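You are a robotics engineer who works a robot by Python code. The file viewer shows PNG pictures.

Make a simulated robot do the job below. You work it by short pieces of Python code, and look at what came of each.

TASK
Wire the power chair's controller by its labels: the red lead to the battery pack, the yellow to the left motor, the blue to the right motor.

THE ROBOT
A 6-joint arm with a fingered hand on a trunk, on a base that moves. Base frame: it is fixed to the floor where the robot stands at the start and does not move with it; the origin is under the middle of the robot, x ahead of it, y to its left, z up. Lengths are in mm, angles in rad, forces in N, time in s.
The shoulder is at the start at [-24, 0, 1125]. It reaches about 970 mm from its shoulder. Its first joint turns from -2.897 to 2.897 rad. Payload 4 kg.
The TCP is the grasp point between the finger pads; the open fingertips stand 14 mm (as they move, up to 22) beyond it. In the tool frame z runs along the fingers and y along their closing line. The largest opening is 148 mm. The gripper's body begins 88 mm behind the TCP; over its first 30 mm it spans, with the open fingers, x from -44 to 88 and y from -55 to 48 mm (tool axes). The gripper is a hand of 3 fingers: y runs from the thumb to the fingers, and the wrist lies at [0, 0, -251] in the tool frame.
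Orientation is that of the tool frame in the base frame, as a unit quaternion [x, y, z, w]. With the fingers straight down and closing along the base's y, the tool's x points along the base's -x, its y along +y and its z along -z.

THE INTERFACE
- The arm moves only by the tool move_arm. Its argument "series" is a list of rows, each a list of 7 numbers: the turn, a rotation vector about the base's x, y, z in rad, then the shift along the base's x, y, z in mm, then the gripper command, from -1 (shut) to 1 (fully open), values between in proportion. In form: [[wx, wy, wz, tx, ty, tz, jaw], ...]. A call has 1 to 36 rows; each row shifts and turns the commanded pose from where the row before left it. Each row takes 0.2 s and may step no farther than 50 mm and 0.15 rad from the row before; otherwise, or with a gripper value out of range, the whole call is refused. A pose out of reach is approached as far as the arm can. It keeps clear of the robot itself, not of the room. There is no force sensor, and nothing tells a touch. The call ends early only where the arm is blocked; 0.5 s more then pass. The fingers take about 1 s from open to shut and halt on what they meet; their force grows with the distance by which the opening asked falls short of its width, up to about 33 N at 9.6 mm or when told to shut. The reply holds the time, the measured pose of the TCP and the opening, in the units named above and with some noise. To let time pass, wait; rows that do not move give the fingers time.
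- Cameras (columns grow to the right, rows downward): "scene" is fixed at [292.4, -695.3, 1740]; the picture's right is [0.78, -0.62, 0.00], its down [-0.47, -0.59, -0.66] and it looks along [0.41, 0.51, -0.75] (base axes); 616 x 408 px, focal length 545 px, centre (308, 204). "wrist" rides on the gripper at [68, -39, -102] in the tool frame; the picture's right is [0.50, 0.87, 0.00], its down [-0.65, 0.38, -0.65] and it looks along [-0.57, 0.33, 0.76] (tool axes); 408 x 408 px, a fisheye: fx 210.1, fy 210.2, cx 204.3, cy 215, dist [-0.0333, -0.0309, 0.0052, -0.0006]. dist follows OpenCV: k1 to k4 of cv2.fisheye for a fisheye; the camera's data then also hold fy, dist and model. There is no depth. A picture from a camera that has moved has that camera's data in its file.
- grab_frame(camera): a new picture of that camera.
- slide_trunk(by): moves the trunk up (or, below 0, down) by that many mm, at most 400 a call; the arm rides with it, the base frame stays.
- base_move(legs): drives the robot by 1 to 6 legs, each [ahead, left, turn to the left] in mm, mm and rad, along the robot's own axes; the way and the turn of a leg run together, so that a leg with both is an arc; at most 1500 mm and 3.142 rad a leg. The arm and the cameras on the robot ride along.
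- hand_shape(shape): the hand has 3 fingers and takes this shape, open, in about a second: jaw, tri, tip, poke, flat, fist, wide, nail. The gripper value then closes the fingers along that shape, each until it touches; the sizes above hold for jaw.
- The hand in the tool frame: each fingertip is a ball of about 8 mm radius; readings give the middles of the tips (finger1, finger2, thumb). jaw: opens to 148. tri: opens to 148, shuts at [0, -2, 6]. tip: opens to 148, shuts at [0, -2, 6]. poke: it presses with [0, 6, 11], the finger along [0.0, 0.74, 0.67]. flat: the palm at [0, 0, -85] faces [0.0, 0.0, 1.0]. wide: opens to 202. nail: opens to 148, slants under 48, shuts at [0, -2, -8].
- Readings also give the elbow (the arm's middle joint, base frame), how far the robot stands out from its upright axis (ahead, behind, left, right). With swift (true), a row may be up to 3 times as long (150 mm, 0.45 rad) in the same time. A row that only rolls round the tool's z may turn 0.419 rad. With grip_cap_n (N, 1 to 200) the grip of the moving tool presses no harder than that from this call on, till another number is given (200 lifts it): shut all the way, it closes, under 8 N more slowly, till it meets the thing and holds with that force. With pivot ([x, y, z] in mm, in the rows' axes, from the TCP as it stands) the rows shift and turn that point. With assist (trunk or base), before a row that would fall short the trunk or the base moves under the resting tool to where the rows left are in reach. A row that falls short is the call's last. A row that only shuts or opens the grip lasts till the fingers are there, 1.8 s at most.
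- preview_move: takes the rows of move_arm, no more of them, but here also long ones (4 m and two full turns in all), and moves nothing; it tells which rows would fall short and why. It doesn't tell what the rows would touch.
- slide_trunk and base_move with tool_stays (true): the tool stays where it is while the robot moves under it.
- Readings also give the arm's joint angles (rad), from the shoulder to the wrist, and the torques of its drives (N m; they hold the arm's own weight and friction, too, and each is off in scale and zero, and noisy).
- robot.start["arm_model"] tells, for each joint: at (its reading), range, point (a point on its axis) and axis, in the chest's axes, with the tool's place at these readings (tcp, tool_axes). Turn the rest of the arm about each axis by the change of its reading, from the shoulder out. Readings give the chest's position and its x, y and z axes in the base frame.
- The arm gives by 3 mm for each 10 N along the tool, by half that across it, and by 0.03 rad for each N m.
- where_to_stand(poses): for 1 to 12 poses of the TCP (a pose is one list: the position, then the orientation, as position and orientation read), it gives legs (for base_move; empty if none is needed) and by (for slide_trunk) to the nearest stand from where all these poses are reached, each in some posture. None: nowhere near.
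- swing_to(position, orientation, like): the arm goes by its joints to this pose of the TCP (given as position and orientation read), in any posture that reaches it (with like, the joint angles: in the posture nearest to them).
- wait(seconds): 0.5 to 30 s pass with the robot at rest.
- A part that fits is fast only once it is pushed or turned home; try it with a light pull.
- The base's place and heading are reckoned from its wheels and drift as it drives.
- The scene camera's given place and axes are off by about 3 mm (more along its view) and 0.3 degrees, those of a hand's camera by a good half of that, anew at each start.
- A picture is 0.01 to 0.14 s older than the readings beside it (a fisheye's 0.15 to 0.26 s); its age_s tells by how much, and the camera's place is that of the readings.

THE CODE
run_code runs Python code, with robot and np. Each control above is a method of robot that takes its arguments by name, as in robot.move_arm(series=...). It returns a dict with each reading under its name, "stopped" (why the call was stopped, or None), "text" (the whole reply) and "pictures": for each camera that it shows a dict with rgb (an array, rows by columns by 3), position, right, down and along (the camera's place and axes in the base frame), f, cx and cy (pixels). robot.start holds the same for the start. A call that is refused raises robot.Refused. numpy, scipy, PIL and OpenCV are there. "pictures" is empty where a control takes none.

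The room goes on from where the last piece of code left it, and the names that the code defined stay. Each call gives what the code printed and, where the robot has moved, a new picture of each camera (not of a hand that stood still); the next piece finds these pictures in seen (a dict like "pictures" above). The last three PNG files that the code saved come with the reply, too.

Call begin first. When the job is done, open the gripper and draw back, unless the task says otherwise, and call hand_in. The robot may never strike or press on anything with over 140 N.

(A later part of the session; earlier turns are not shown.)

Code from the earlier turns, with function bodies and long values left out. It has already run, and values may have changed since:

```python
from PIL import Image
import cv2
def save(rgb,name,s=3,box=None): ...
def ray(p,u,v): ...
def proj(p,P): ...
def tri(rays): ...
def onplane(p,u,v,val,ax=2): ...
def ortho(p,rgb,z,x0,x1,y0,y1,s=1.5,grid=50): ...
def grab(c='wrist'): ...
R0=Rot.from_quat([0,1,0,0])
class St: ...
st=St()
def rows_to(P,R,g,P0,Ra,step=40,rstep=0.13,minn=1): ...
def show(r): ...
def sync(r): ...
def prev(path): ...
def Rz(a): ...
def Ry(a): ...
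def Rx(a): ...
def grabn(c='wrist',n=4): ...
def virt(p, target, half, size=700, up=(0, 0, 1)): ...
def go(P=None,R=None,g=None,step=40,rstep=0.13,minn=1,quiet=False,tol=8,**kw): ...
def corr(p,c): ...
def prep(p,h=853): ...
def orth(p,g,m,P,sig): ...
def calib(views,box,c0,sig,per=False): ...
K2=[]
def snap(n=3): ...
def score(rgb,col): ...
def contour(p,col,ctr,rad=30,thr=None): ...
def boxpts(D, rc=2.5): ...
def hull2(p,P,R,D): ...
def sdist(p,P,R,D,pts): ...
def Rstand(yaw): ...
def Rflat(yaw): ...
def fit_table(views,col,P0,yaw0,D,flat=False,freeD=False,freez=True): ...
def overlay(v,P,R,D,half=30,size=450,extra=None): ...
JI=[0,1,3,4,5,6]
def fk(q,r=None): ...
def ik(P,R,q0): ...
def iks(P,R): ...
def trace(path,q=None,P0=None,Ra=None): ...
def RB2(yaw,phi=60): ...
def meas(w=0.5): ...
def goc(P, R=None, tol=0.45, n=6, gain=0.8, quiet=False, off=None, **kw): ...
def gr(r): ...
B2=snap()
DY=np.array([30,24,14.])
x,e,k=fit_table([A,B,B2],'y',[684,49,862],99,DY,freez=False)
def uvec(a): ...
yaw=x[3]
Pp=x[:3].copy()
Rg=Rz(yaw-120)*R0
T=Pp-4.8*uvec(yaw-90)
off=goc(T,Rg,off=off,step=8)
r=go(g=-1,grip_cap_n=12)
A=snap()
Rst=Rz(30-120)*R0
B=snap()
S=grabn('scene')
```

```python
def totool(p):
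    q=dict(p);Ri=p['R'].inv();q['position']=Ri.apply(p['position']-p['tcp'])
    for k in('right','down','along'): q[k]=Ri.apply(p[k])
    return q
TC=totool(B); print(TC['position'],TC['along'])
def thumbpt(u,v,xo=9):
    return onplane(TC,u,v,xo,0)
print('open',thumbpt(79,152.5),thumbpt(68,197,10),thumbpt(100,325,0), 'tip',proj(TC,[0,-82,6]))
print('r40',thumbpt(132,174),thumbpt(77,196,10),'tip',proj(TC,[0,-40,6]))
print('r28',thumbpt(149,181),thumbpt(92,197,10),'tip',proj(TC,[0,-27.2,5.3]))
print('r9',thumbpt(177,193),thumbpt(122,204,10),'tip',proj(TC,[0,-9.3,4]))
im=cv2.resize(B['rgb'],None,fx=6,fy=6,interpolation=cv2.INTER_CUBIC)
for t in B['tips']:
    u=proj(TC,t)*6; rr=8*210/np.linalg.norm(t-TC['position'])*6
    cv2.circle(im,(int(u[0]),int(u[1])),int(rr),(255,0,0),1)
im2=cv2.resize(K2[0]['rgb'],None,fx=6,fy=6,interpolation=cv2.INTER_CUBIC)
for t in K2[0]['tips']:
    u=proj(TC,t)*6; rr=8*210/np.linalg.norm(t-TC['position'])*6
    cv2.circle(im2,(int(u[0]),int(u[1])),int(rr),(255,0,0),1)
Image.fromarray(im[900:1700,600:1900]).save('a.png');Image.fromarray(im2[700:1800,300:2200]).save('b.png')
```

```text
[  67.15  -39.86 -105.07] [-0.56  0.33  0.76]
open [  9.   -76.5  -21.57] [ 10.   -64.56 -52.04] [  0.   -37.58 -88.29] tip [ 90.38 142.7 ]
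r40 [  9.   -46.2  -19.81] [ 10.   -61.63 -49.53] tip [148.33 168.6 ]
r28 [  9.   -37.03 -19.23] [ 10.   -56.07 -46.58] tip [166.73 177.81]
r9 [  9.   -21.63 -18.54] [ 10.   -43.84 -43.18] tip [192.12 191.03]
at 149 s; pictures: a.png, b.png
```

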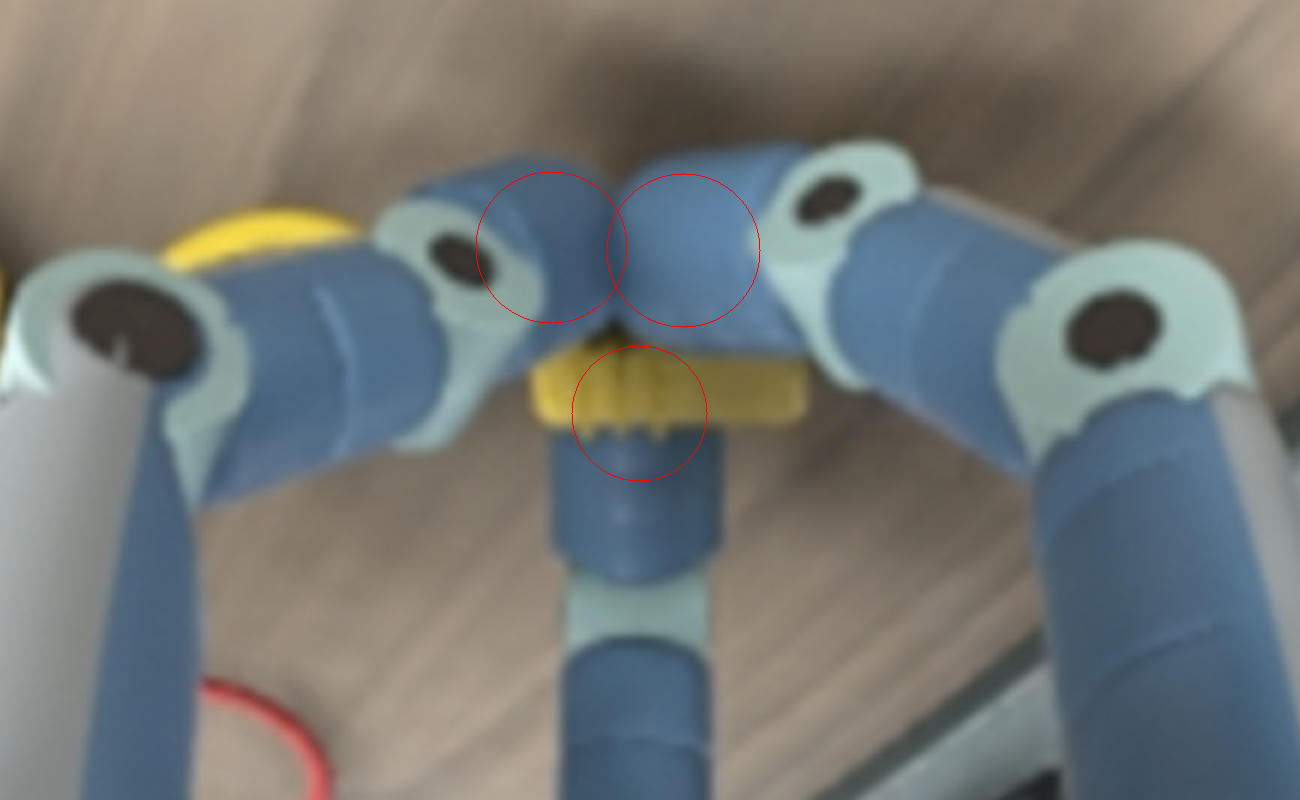

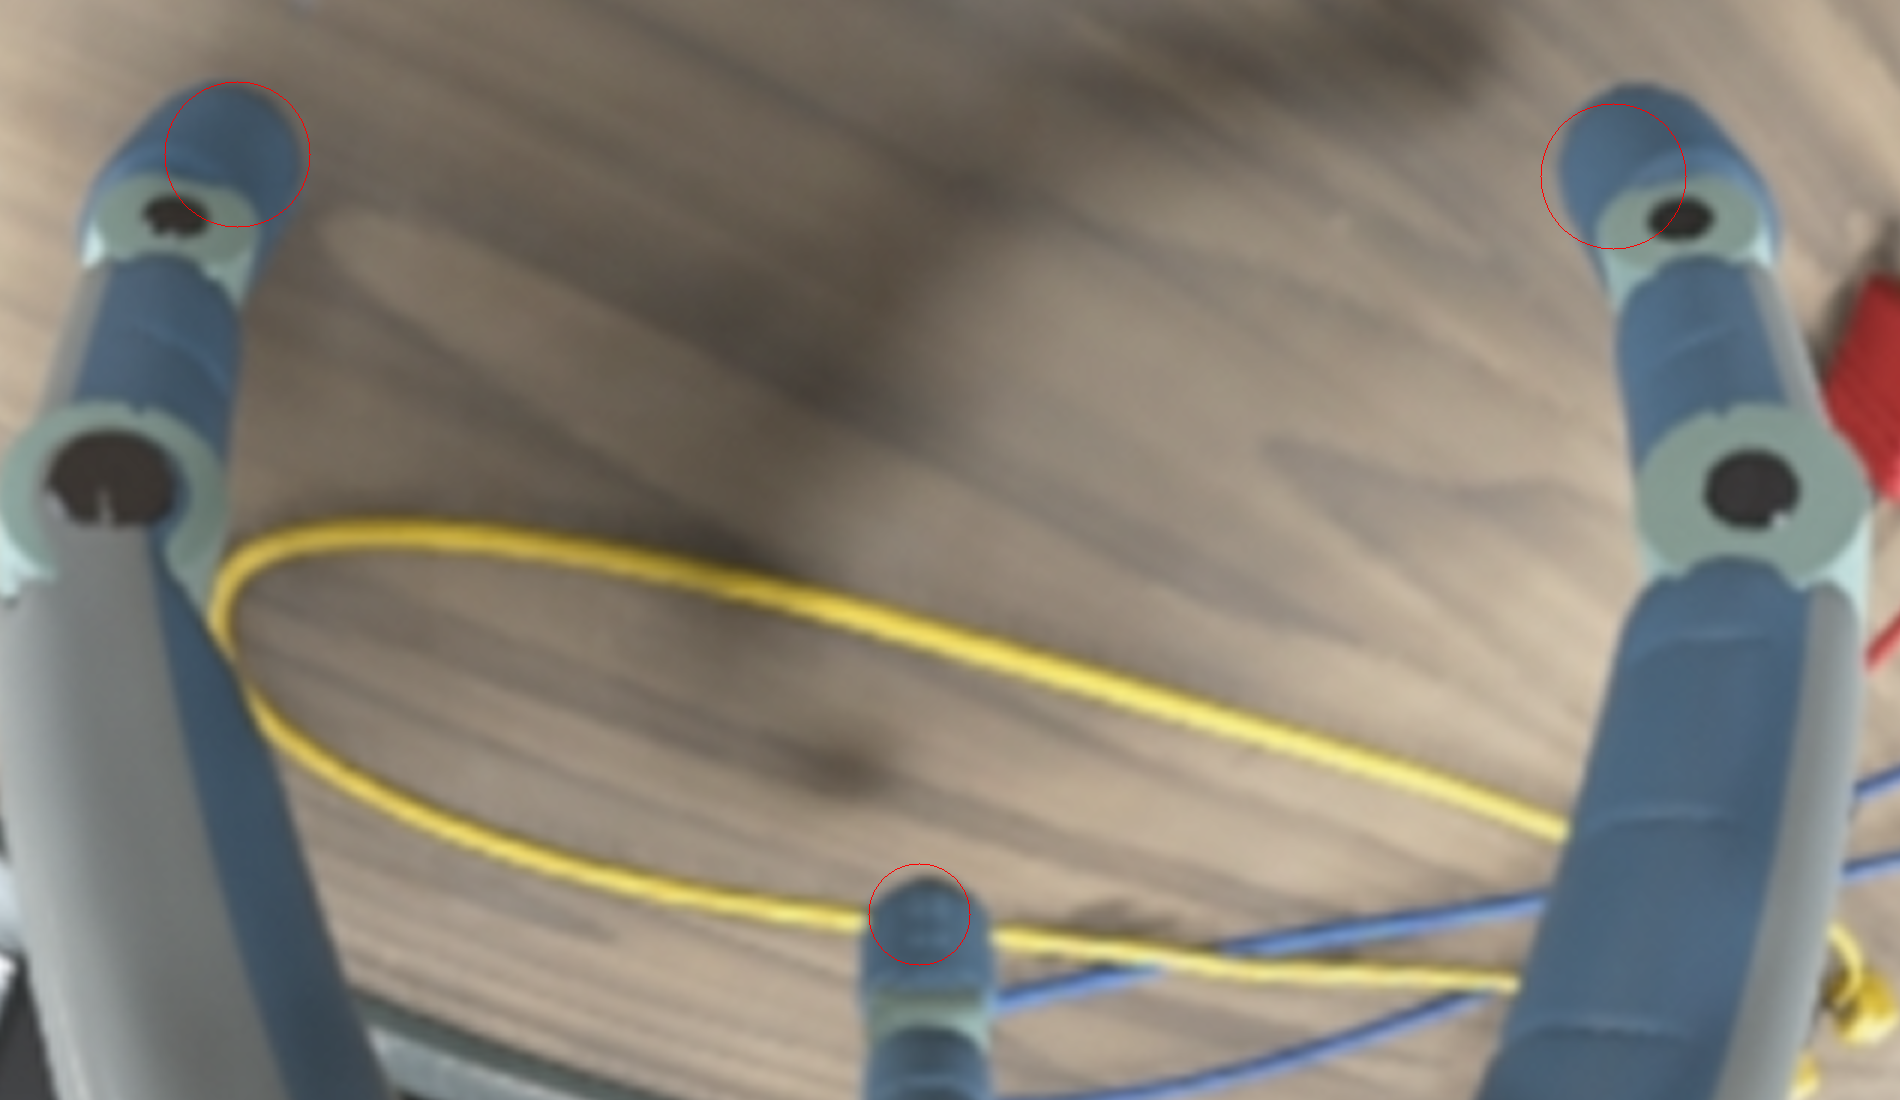

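```python
Rt=Rz(15)*Rx(52)*Rz(-120)*R0
f2=np.array([-16.4,11.1,5.5])
T=np.array([690,140,858.5])-Rt.apply(f2); print(T)
trace([(T+[0,0,25],Rt),(T,Rt)])
go(T+[0,0,25],Rt,rstep=0.1,step=15)
off=goc(T+[0,0,6],Rt,n=2,step=6); A=snap(); print(A['tips'],st.r['joint torques'])
save(A['rgb'],'a.png',5,(120,110,290,280))
S=grabn('scene'); save(S['rgb'],'b.png',6,(170,110,350,270))
```

```text
[686.61 147.19 877.45]
[686.61 147.19 902.45] [-0.09  0.99  1.17  0.94  1.25 -0.15] maxstep 0.09 
[686.61 147.19 877.45] [-0.09  1.03  1.15  0.95  1.24 -0.17] maxstep 0.0 
t 152.4 pos [685.9, 148.2, 900.1] dP [-0.71  1.01 -2.35] dR [ 3. -2. -3.] w 13.5 stop None
at [687.4 146.8 882. ] err [ 0.79 -0.39 -1.45] off [ 0.66 -1.69  1.6 ] dR [-0. -2. -4.] w 14.0
[[  7.2   1.6   2.1]
 [-16.7  10.7   5.1]
 [ -0.2  -9.3   4. ]] [-2.03, -25.52, 0.19, -5.04, 0.41, 0.68, 0.07]
at 157 s; pictures: scene, wrist, a.png, b.png
```

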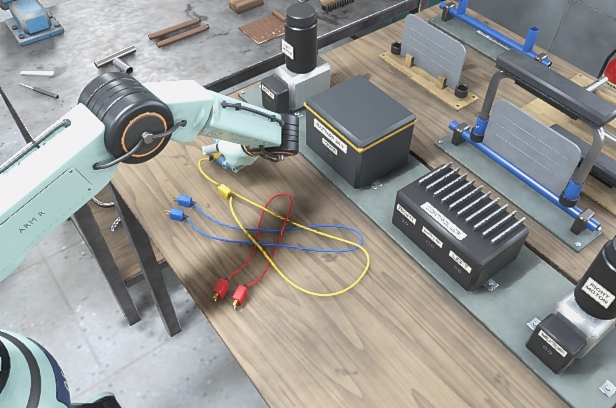

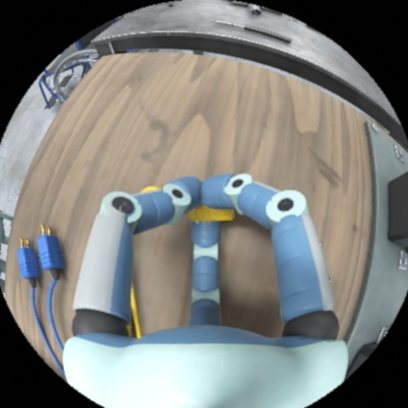

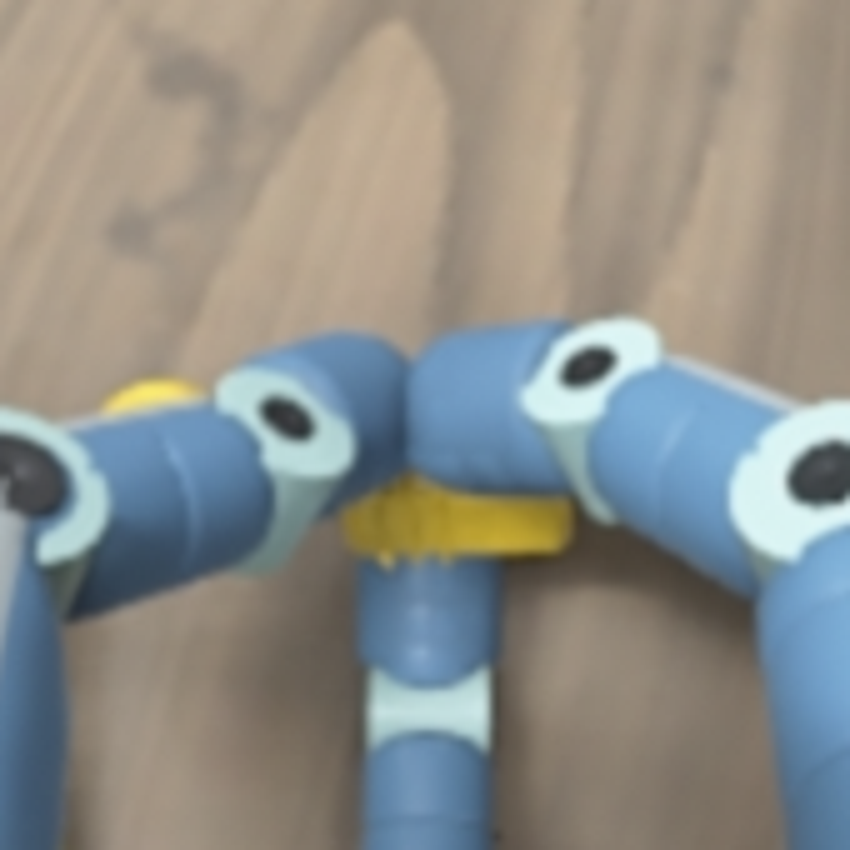

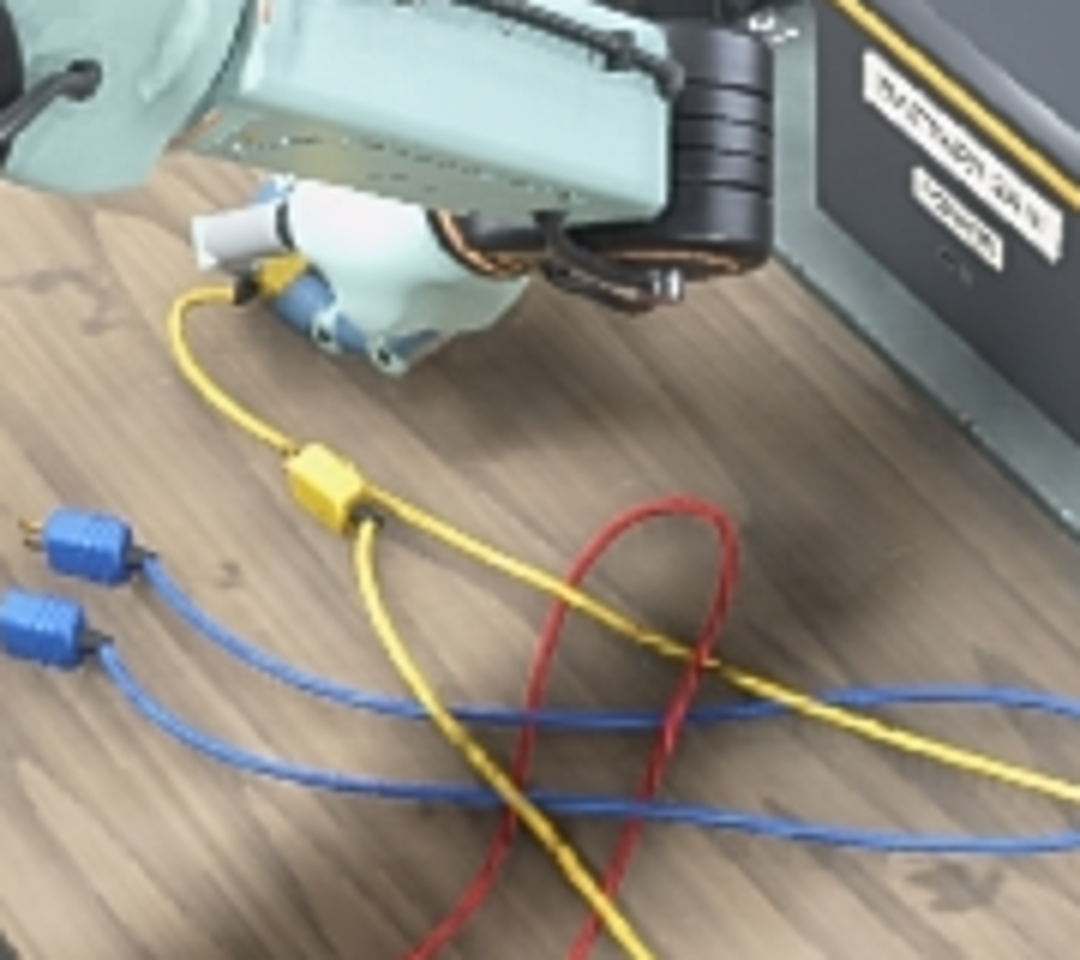

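```python
r=go(g=gr(25)); A=snap(); print(A['tips'],st.r['position'])
side=uvec(15-90)
r=go(st.P+side*8+[0,0,3],g=gr(29),step=2); B=snap(); print(B['tips'],st.r['position'])
r=go(st.P+side*22+[0,0,2],step=4); B2=snap()
save(np.hstack([v['rgb'][110:280,120:290] for v in (A,B,B2)]),'a.png',3.5)
```

```text
t 158.0 pos [686.9, 148.6, 886.1] dP [-0.36  3.09  1.05] dR [-1. -5. -4.] w 37.4 stop None
[[ 22.5  11.5   5.1]
 [-23.5  13.3   5.4]
 [  0.1 -25.3   6.5]] [686.3, 147.9, 886.5]
t 159.9 pos [686.9, 140.4, 889.5] dP [-2.44  2.62  1.45] dR [-4. -5. -2.] w 45.0 stop None
[[ 25.3  13.8   5.7]
 [-30.3  17.    5.8]
 [ -0.6 -29.7   6.1]] [687.0, 139.9, 889.7]
t 162.0 pos [694.2, 119.3, 891.4] dP [-0.83  2.77  1.35] dR [-3. -6. -4.] w 45.1 stop None
at 163 s; pictures: scene, wrist, a.png
```

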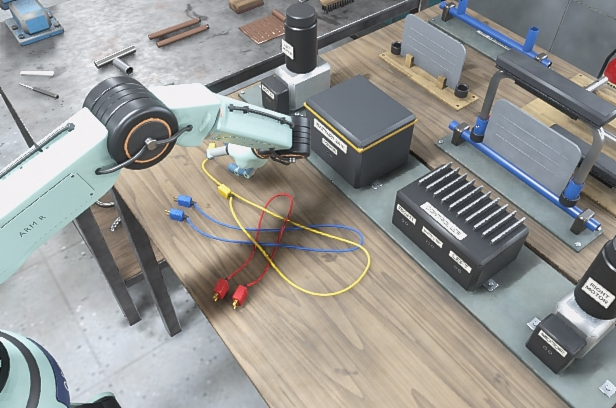

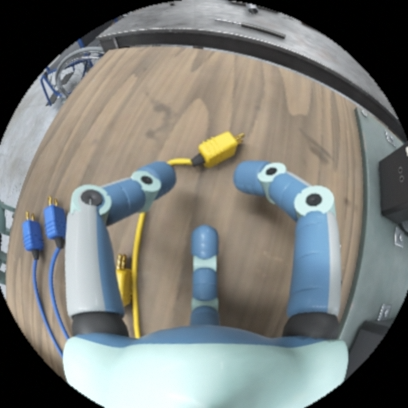

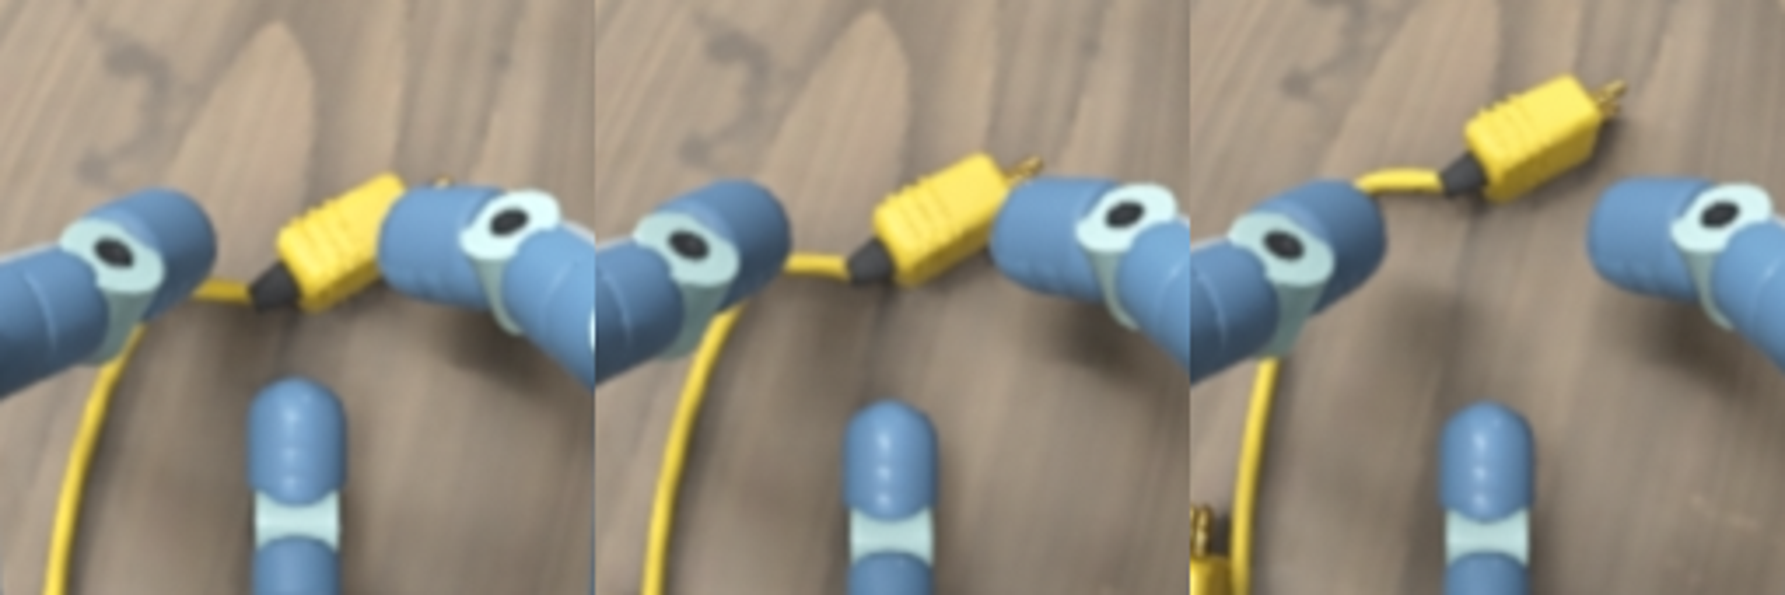

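```python
P0=onplane(B2,218,148,857); print(P0)
x,e,k=fit_table([B2],'y',P0,48,DY,flat=True,freez=False); print(x,e,k)
Pp=x[:3];yaw=x[3]
go(st.P+[0,0,70])
Rb=RB2(yaw); T=Pp+[0,0,70]-uvec(yaw)*20
print([q[JI] for q in iks(T,Rb)])
trace([(T+[0,0,20],Rb)])
```

```text
[691.62 178.28 857.  ]
[692.47 179.76 857.    66.1   30.    24.    14.  ] 0.5942129631916276 92
t 163.4 pos [693.0, 117.8, 956.3] dP [-2.03  1.27 -3.75] dR [-2. -4. -6.] w 43.0 stop None
[array([-0.13,  0.72,  1.81,  1.8 ,  0.85, -1.56]), array([-0.13,  0.72,  1.81, -1.34, -0.85,  1.58])]
[684.37 161.47 947.  ] [-0.13  0.68  1.82  1.77  0.84 -1.52] maxstep 0.15
at 163 s; pictures: scene, wrist
```

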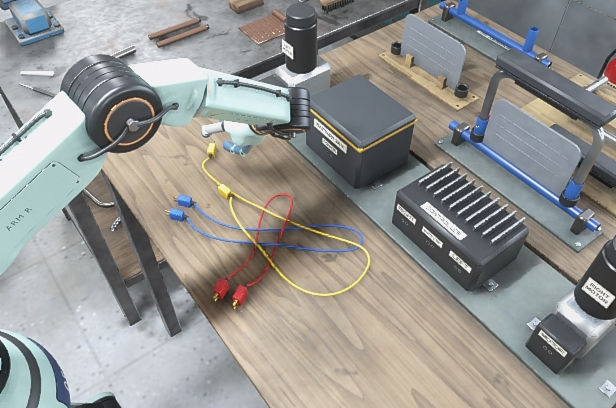

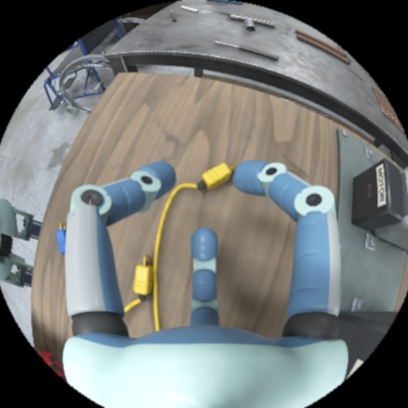

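```python
A=snap()
Image.fromarray(np.hstack([ortho(v,v['rgb'],864,640,740,120,230,6,10) for v in (B2,A)])).save('a.png')
def swing(P,R,like):
    r=robot.swing_to(position=list(map(float,P)),orientation=list(map(float,R.as_quat())),like=list(map(float,like)))
    st.P=np.array(P,float);st.R=R;st.r=r;show(r);print(r['joint angles'])
    if r['stopped'] or np.linalg.norm(np.array(r['position'])-st.P)>8: print(r['text']);sync(r);raise RuntimeError('swing')
go([640,100,1080])
T=np.array([660,130,1060.]);Rb=RB2(50)
qs=iks(T,Rb);print(qs)
q=[q for q in qs if q[5]<0][0]
swing(T,Rb,q)
```

```text
t 165.2 pos [638.7, 103.0, 1077.4] dP [-1.3  3.  -2.6] dR [ 2. -4. -6.] w 42.8 stop None
[array([-0.16,  0.31,  0.  ,  2.09,  1.99,  0.65, -1.46]), array([-0.16,  0.31,  0.  ,  2.09, -1.15, -0.65,  1.68])]
t 168.2 pos [659.7, 131.0, 1059.7] dP [-0.3  1.  -0.3] dR [-1.  0. -2.] w 42.6 stop None
[-0.166, 0.316, 0.0, 2.093, -1.141, -0.649, 1.672]
at 168 s; pictures: scene, wrist, a.png
```

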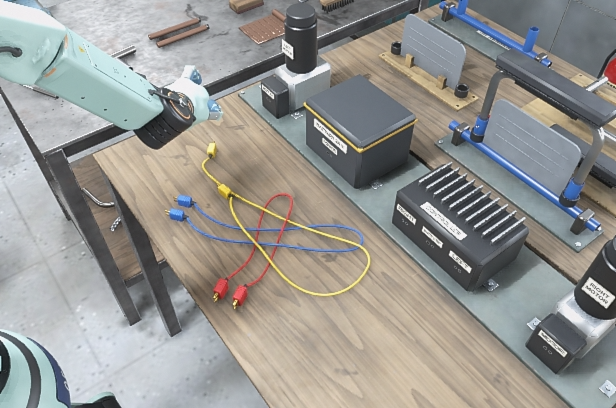

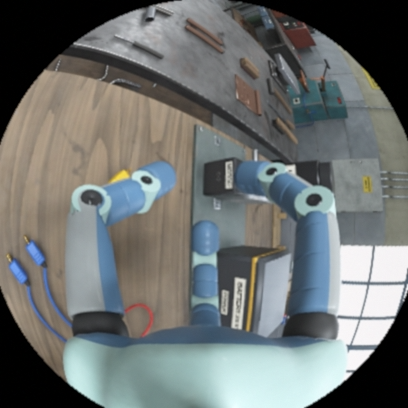

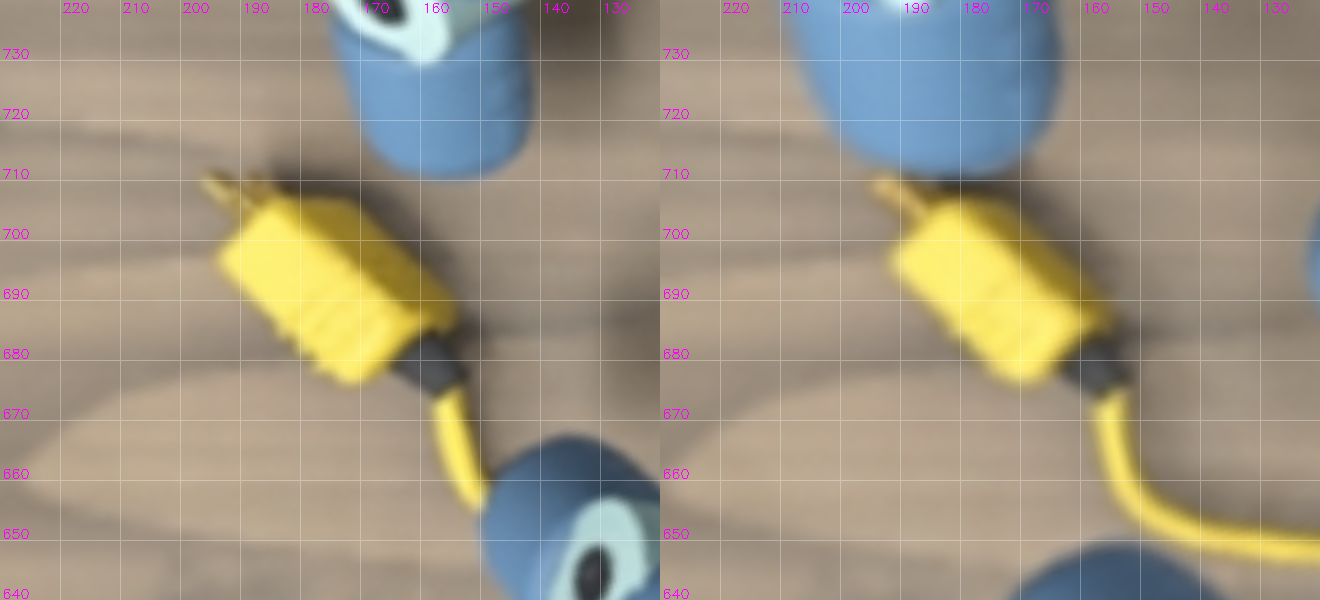

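```python
x,e,k=fit_table([B2,A],'y',[689,172,862],48,DY,flat=False,freez=False); print(x,e,k)
Pp=x[:3];yaw=x[3]
Rb=RB2(yaw)
def pinch_off(R,r): # from the TCP to the middle between the two lower fingertips (finger2, thumb)
    return R.apply([-0.866*r/2,-0.5*r/2,6])
T=Pp+[0,0,50]-pinch_off(Rb,45)
trace([(T,Rb)])
go(T,Rb,g=gr(45)); A=snap()
T=Pp+[0,0,22]-pinch_off(Rb,45)
go(T,step=10); B=snap()
x,e,k=fit_table([A,B],'y',Pp,yaw,DY,flat=False,freez=False); print(x,e,k)
Image.fromarray(np.hstack([overlay(v,x[:3],Rstand(x[3]),x[4:],half=45,size=500) for v in (A,B)])).save('a.png')
```

```text
[692.53 173.83 862.    44.32  30.    24.    14.  ] 0.5425382567637099 224
[696.86 178.06 934.49] [-0.28  0.66  1.96 -0.65 -0.69  1.29] maxstep 0.05 
t 170.0 pos [698.6, 176.8, 934.8] dP [ 1.74 -1.26  0.31] dR [0. 3. 3.] w 73.8 stop None
t 171.6 pos [696.9, 179.0, 907.1] dP [0.04 0.94 0.61] dR [-2.  2.  4.] w 73.8 stop None
[690.66 173.71 862.    47.44  30.    24.    14.  ] 0.6582113224524004 251
at 172 s; pictures: scene, wrist, a.png
```

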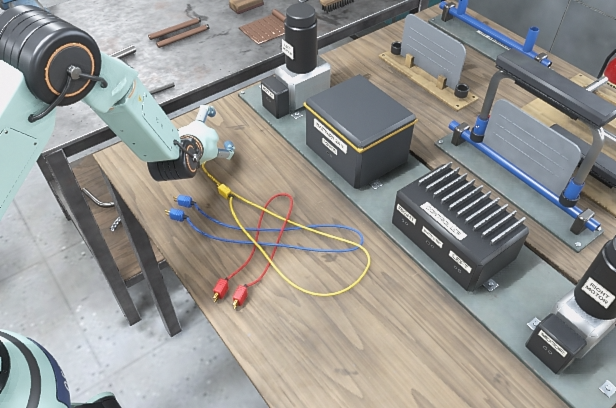

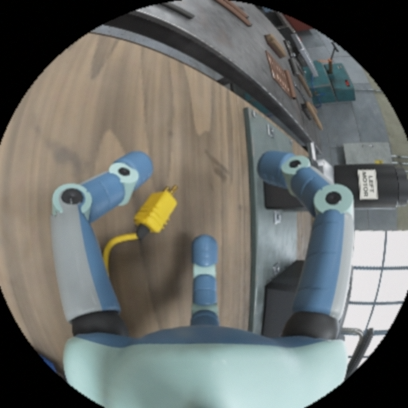

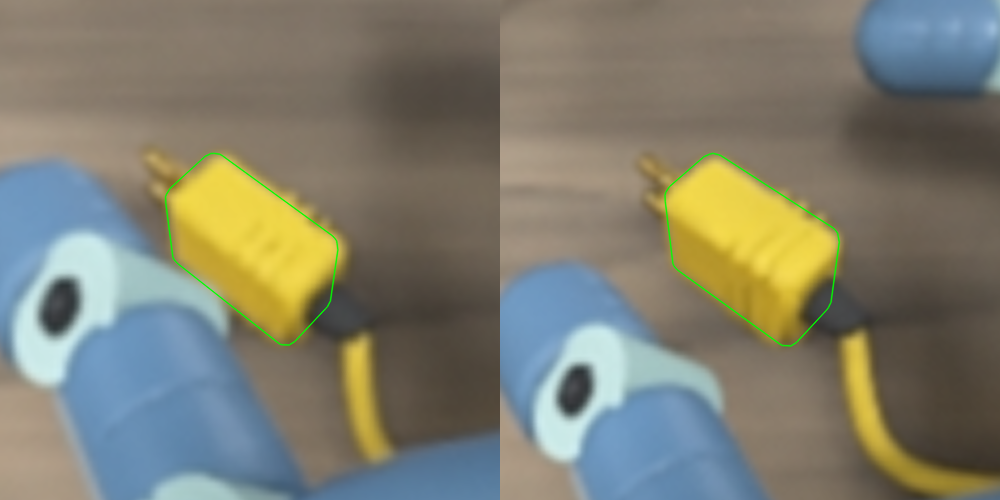

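```python
Pp=np.array([691.3,173.7,862]);yaw=46
left=uvec(yaw+90)
T=Pp+[0,0,10]-pinch_off(Rb,45)+left*18
off=goc(T,n=2,step=8)
V=[]
for d in (8,13,18,23,28):
    go(T+off+left*d,step=2,quiet=True); V.append(snap(1))
Image.fromarray(np.hstack([virt(v,Pp+left*8,40,360)['rgb'] for v in V])).save('a.png')
```

```text
at [682.6 190.7 894.4] err [-0.08  0.27 -0.09] off [ 0.45 -0.67 -0.82] dR [0. 3. 3.] w 73.8
at 183 s; pictures: scene, wrist, a.png
```

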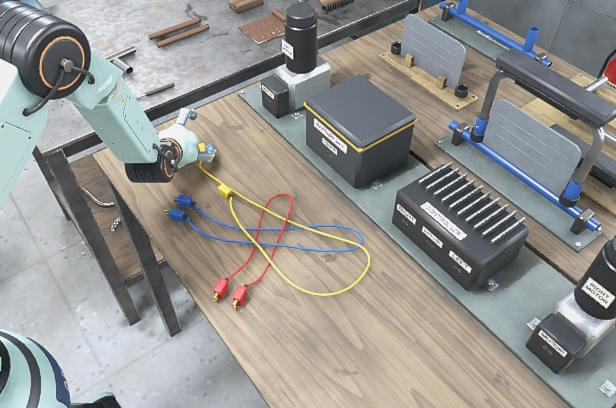

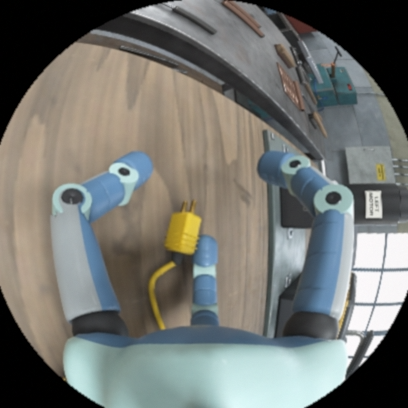

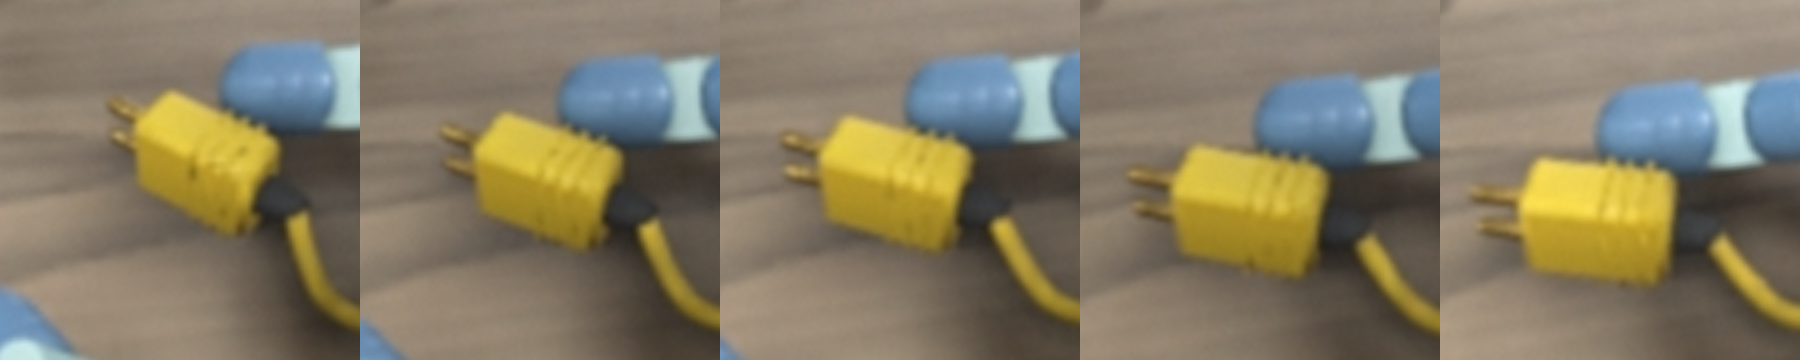

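```python
go(st.P-left*14,step=5); A=snap()
go(st.P+[0,0,25],step=8); B=snap()
P0=onplane(V[-1],184,232,862); print(P0)
x,e,k=fit_table([A,B],'y',P0,15,DY,flat=False,freez=False); print(x,e,k)
Image.fromarray(np.hstack([overlay(v,x[:3],Rstand(x[3]),x[4:],half=45,size=500) for v in (A,B)])).save('a.png')
```

```text
t 183.5 pos [673.6, 199.6, 893.0] dP [ 0.53  0.11 -0.66] dR [0. 3. 3.] w 73.8 stop None
t 185.2 pos [674.8, 199.9, 918.1] dP [ 1.73  0.41 -0.56] dR [0. 3. 3.] w 73.8 stop None
[675.65 187.15 862.  ]
[674.01 186.34 862.    67.57  30.    24.    14.  ] 0.7173067138629982 263
at 186 s; pictures: scene, wrist, a.png
```

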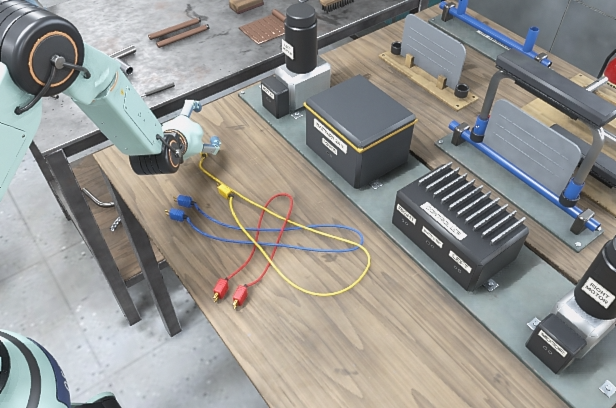

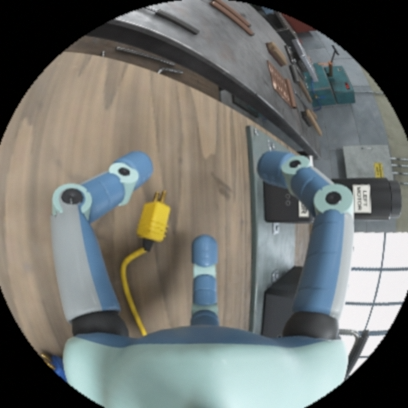

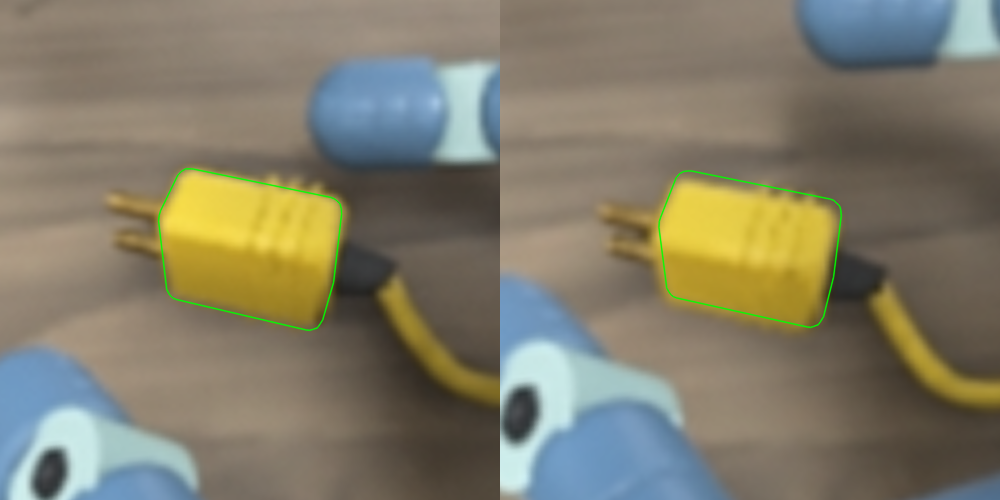

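```python
Pp=x[:3].copy();yaw=x[3];left=uvec(yaw+90)
f2=np.array(st.r['fingertips'][1]); print(f2)
ball=Pp+left*4.5+[0,0,12+8]
T=ball-st.R.apply(f2)
off=goc(T+[0,0,5],n=2,step=8)
V=[snap(1)]
for dz in (3,1.5,0,-1.5):
    go(T+off+[0,0,dz],quiet=True);p,_=meas();print(dz,p-T,st.r['joint torques'],st.r['fingertips'][1])
V.append(snap(1))
Image.fromarray(np.hstack([virt(v,Pp+left*8,40,500)['rgb'] for v in V])).save('a.png')
```

```text
[-39.1  21.6   6.1]
at [647.9 219.8 910.4] err [0.31 0.01 0.38] off [-1.21 -0.   -0.14] dR [-1.  3.  5.] w 73.8
3 [-1.19  1.81  3.18] [-2.52, -20.86, 0.01, -3.06, -0.07, -0.79, 0.08] [-39.1, 21.6, 6.1]
1.5 [-3.09  0.81  2.48] [-2.35, -20.51, 0.2, -2.73, -0.07, -0.77, 0.08] [-39.1, 21.6, 6.1]
0 [-1.59  0.51  1.28] [-2.45, -20.52, 0.24, -3.02, -0.08, -0.77, 0.09] [-39.1, 21.6, 6.1]
-1.5 [-1.59  1.11 -1.02] [-2.28, -20.65, 0.31, -2.83, -0.07, -0.82, 0.1] [-39.1, 21.6, 6.1]
at 193 s; pictures: scene, wrist, a.png
```

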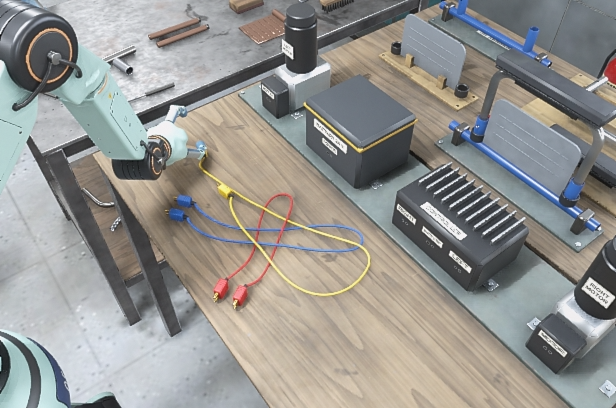

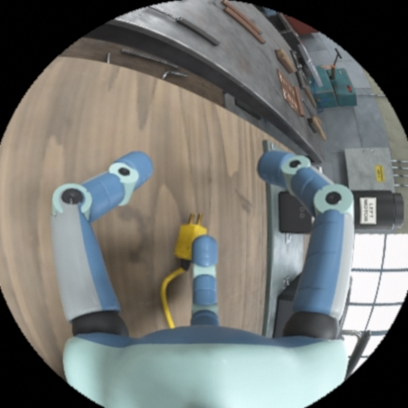

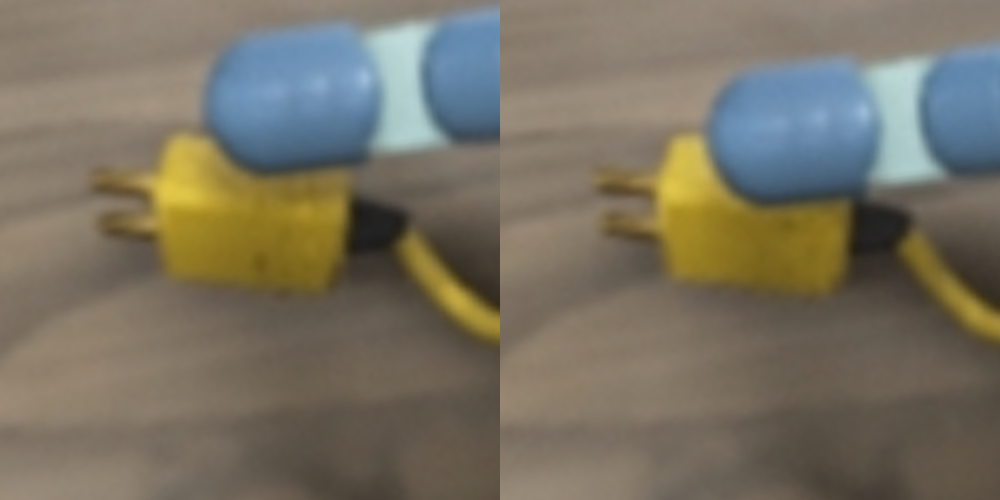

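```python
V=[]
for d,dz in ((0,-2.5),(0,-3.5),(4,-3.8),(8,-4.6),(12,-6),(16,-8)):
    go(T+off+[0,0,dz]+left*d,quiet=True,step=2);V.append(snap(1));print(d,dz,V[-1]['tcp']-T,st.r['joint torques'],st.r['fingertips'][1])
Image.fromarray(np.hstack([virt(v,Pp+left*8,40,300)['rgb'] for v in V])).save('a.png')
```

```text
0 -2.5 [-0.99  1.11 -1.72] [-2.34, -20.64, 0.18, -2.87, -0.1, -0.74, 0.09] [-39.1, 21.6, 6.1]
0 -3.5 [-1.39  0.81 -1.42] [-2.28, -20.28, 0.47, -2.91, -0.02, -0.67, 0.06] [-38.4, 22.2, 6.2]
4 -3.8 [-4.79  1.91 -2.32] [-2.51, -19.37, 0.11, -1.6, 0.02, -0.26, 0.16] [-38.3, 22.9, 6.1]
8 -4.6 [-6.79  1.81 -3.22] [-2.35, -18.21, 0.21, -1.55, 0.02, 0.2, 0.23] [-37.9, 22.5, 6.3]
12 -6 [-11.29   6.31  -6.02] [-2.07, -20.05, 0.01, -2.65, -0.19, -0.88, 0.13] [-42.5, 23.0, 5.6]
16 -8 [-14.79   8.81  -7.92] [-2.47, -20.84, 0.34, -2.86, -0.09, -0.8, 0.08] [-39.3, 21.7, 6.7]
at 201 s; pictures: scene, wrist, a.png
```

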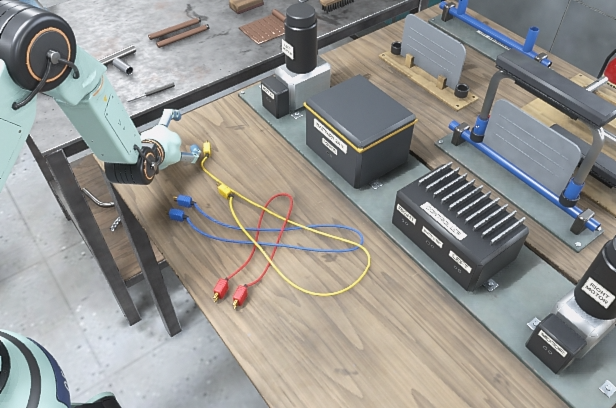

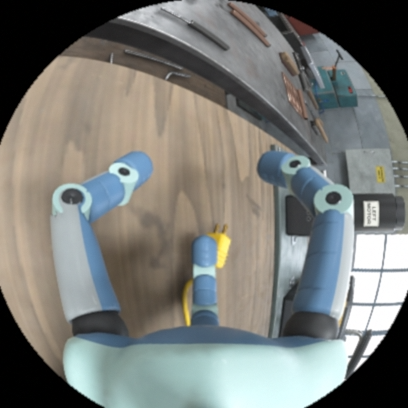

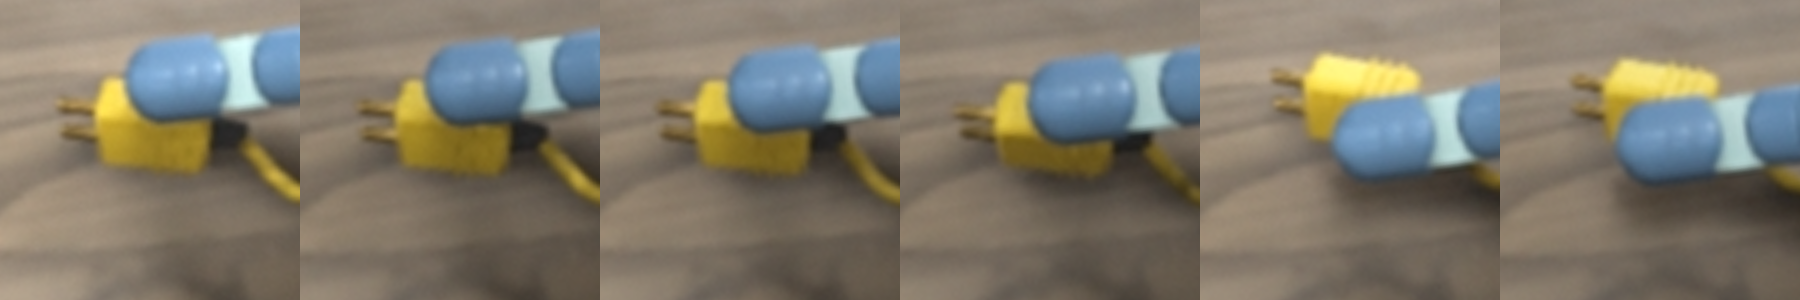

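```python
go(st.P+[0,0,20],step=8)
def RP(yaw,side=1,e=25,skew=9):
    # pick orientation; side=+1: rolled to the right afterwards (finger1 on top), -1: to the left (thumb on top)
    return Rz(yaw-side*skew)*Ry(-(90-e))*Rz(-150 if side>0 else 90)*R0
def RI(side=1,e=25,skew=9,yaw=-1.6): return Rz(yaw)*Rx(90*side)*RP(0,side,e,skew)
P0=onplane(V[-1],218,247,862); print(P0)
Rb=RP(65); T=P0+[0,0,24]-pinch_off(Rb,45)
go(T+[0,0,15],Rb,step=15); go(T,step=8); A=snap()
x,e,k=fit_table([A],'y',P0,65,DY,flat=False,freez=False); print(x,e,k)
Image.fromarray(overlay(A,x[:3],Rstand(x[3]),x[4:],half=45,size=500)).save('a.png')
for s_ in(1,-1):
    print('z axis',RI(s_).apply([0,0,1]),'cam',RI(s_).apply([68,-39,-102]))
    for n,P in [('LM',[865,205,900]),('BAT',[860,-32,900]),('R',[852,-279,900]),('B',[850,-355,900]),('L',[848,-430,900]),('RM',[842,-620,900])]:
        print(n,[q[JI] for q in iks(P,RI(s_))])
trace([([700,190,930],RP(65)),([740,200,930],RP(20)),([790,205,930],RI(1)),([865,205,900],RI(1))]);
```

```text
t 202.2 pos [633.4, 227.7, 916.7] dP [ 1.8   1.8  -0.18] dR [-1.  3.  1.] w 74.1 stop None
[688.43 183.71 862.  ]
t 203.7 pos [693.0, 186.6, 923.2] dP [ 2.29 -0.48 -0.73] dR [-1.  3.  2.] w 74.1 stop None
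t 204.6 pos [693.4, 187.3, 910.0] dP [2.69 0.22 1.07] dR [ 1. -0. -0.] w 74.1 stop None
[683.33 183.35 862.    60.85  30.    24.    14.  ] 0.6467162284522071 148
z axis [ 0.91  0.4  -0.14] cam [-66.44 -76.98  78.8 ]
LM [array([-0.36,  1.12,  1.37, -0.06, -0.89,  2.67])]
BAT [array([ 0.05,  1.04,  1.56,  2.61,  1.07, -0.25]), array([ 0.05,  1.04,  1.56, -0.53, -1.07,  2.89])]
R [array([0.47, 1.15, 1.29, 2.13, 1.13, 0.07])]
B [array([0.58, 1.24, 1.08, 1.98, 1.14, 0.23]), array([ 0.58,  1.24,  1.08, -1.16, -1.14, -2.92])]
L [array([0.67, 1.39, 0.75, 1.83, 1.15, 0.44]), array([ 0.67,  1.39,  0.75, -1.31, -1.15, -2.7 ])]
RM []
z axis [ 0.88 -0.45 -0.14] cam [-62.17  80.22  79.05]
LM [array([-0.64,  1.47,  0.56,  1.38, -1.15,  0.49]), array([-0.64,  1.47,  0.56, -1.77,  1.15, -2.65])]
BAT [array([-0.32,  1.1 ,  1.4 ,  0.9 , -1.11,  1.08]), array([-0.32,  1.1 ,  1.4 , -2.24,  1.11, -2.06])]
R [array([ 0.12,  1.04,  1.56,  0.41, -1.04,  1.36]), array([ 0.12,  1.04,  1.56, -2.73,  1.04, -1.78])]
B [array([ 0.25,  1.06,  1.51,  0.26, -0.99,  1.42])]
L [array([ 0.37,  1.1 ,  1.41,  0.11, -0.92,  1.5 ])]
RM [array([ 0.64,  1.33,  0.87, -0.31, -0.63,  1.81]), array([ 0.64,  1.33,  0.87,  2.84,  0.63, -1.33])]
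[700. 190. 930.] [-0.22  0.75  1.86 -0.96 -0.85  1.39] maxstep 0.01 
[740. 200. 930.] [-0.55  0.77  1.83  0.51 -0.78  0.75] maxstep 0.13 
[790. 205. 930.] [-0.41  0.95  1.7   0.   -1.06  2.63] maxstep 0.18 
[865. 205. 900.] [-0.36  1.12  1.37 -0.06 -0.89  2.67] maxstep 0.03
at 205 s; pictures: scene, wrist, a.png
```

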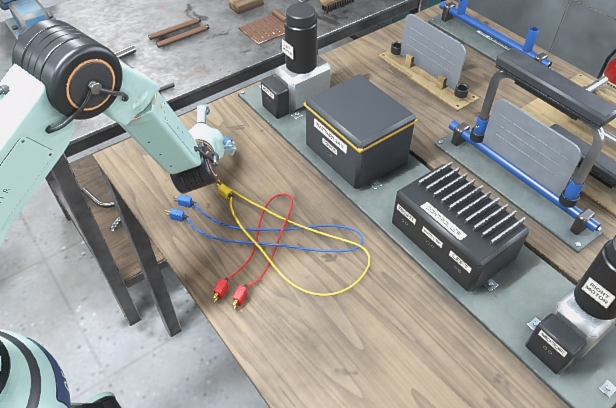

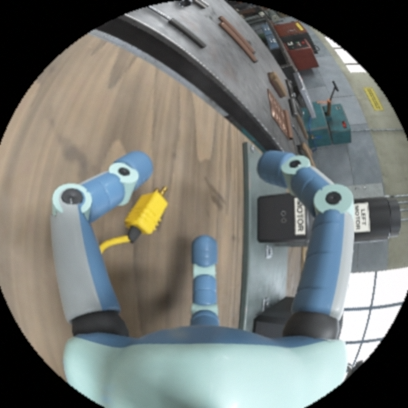

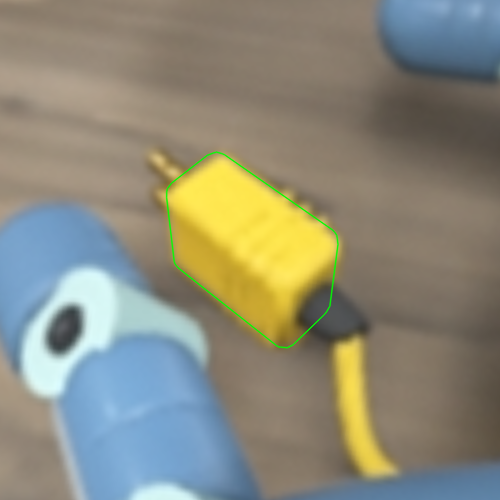

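```python
def pinch_off(R,r,side=1):
    return R.apply([-0.866*r/2,-0.5*r/2,6]) if side>0 else R.apply([0,r/2,6])
def pickT(Pp,yaw,side=1,back=5.5,dz=0,rc=17.3,e=25,skew=9):
    R=RP(yaw,side,e,skew); return Pp-uvec(yaw)*back+[0,0,dz]-pinch_off(R,rc,side),R
Pp=x[:3].copy();yaw=x[3]
T,Rb=pickT(Pp,yaw)
go(T+[0,0,30],Rb,g=gr(27)); robot.wait(seconds=1)
off=goc(T+[0,0,9],n=2,step=6); B=snap(); print(B['tips'])
x,e,k=fit_table([B],'y',Pp,yaw,DY,flat=False,freez=False); print(x,e,k)
Image.fromarray(np.hstack([overlay(B,x[:3],Rstand(x[3]),x[4:],half=45,size=600)]+[ortho(v,v['rgb'],874,653,713,153,213,10,10) for v in (A,B)])).save('a.png')
```

```text
t 205.7 pos [682.8, 178.5, 902.1] dP [ 3.25  1.35 -0.28] dR [3. 1. 1.] w 47.1 stop None
at [679.4 177.9 880.7] err [-0.15  0.75 -0.68] off [-1.21  0.39  0.04] dR [4. 3. 4.] w 38.2
[[ 23.2  12.9   6.9]
 [-22.7  12.8   6.4]
 [  0.3 -27.    6.4]]
[683.7  182.56 862.    60.51  30.    24.    14.  ] 0.5881151573517657 120
at 211 s; pictures: scene, wrist, a.png
```

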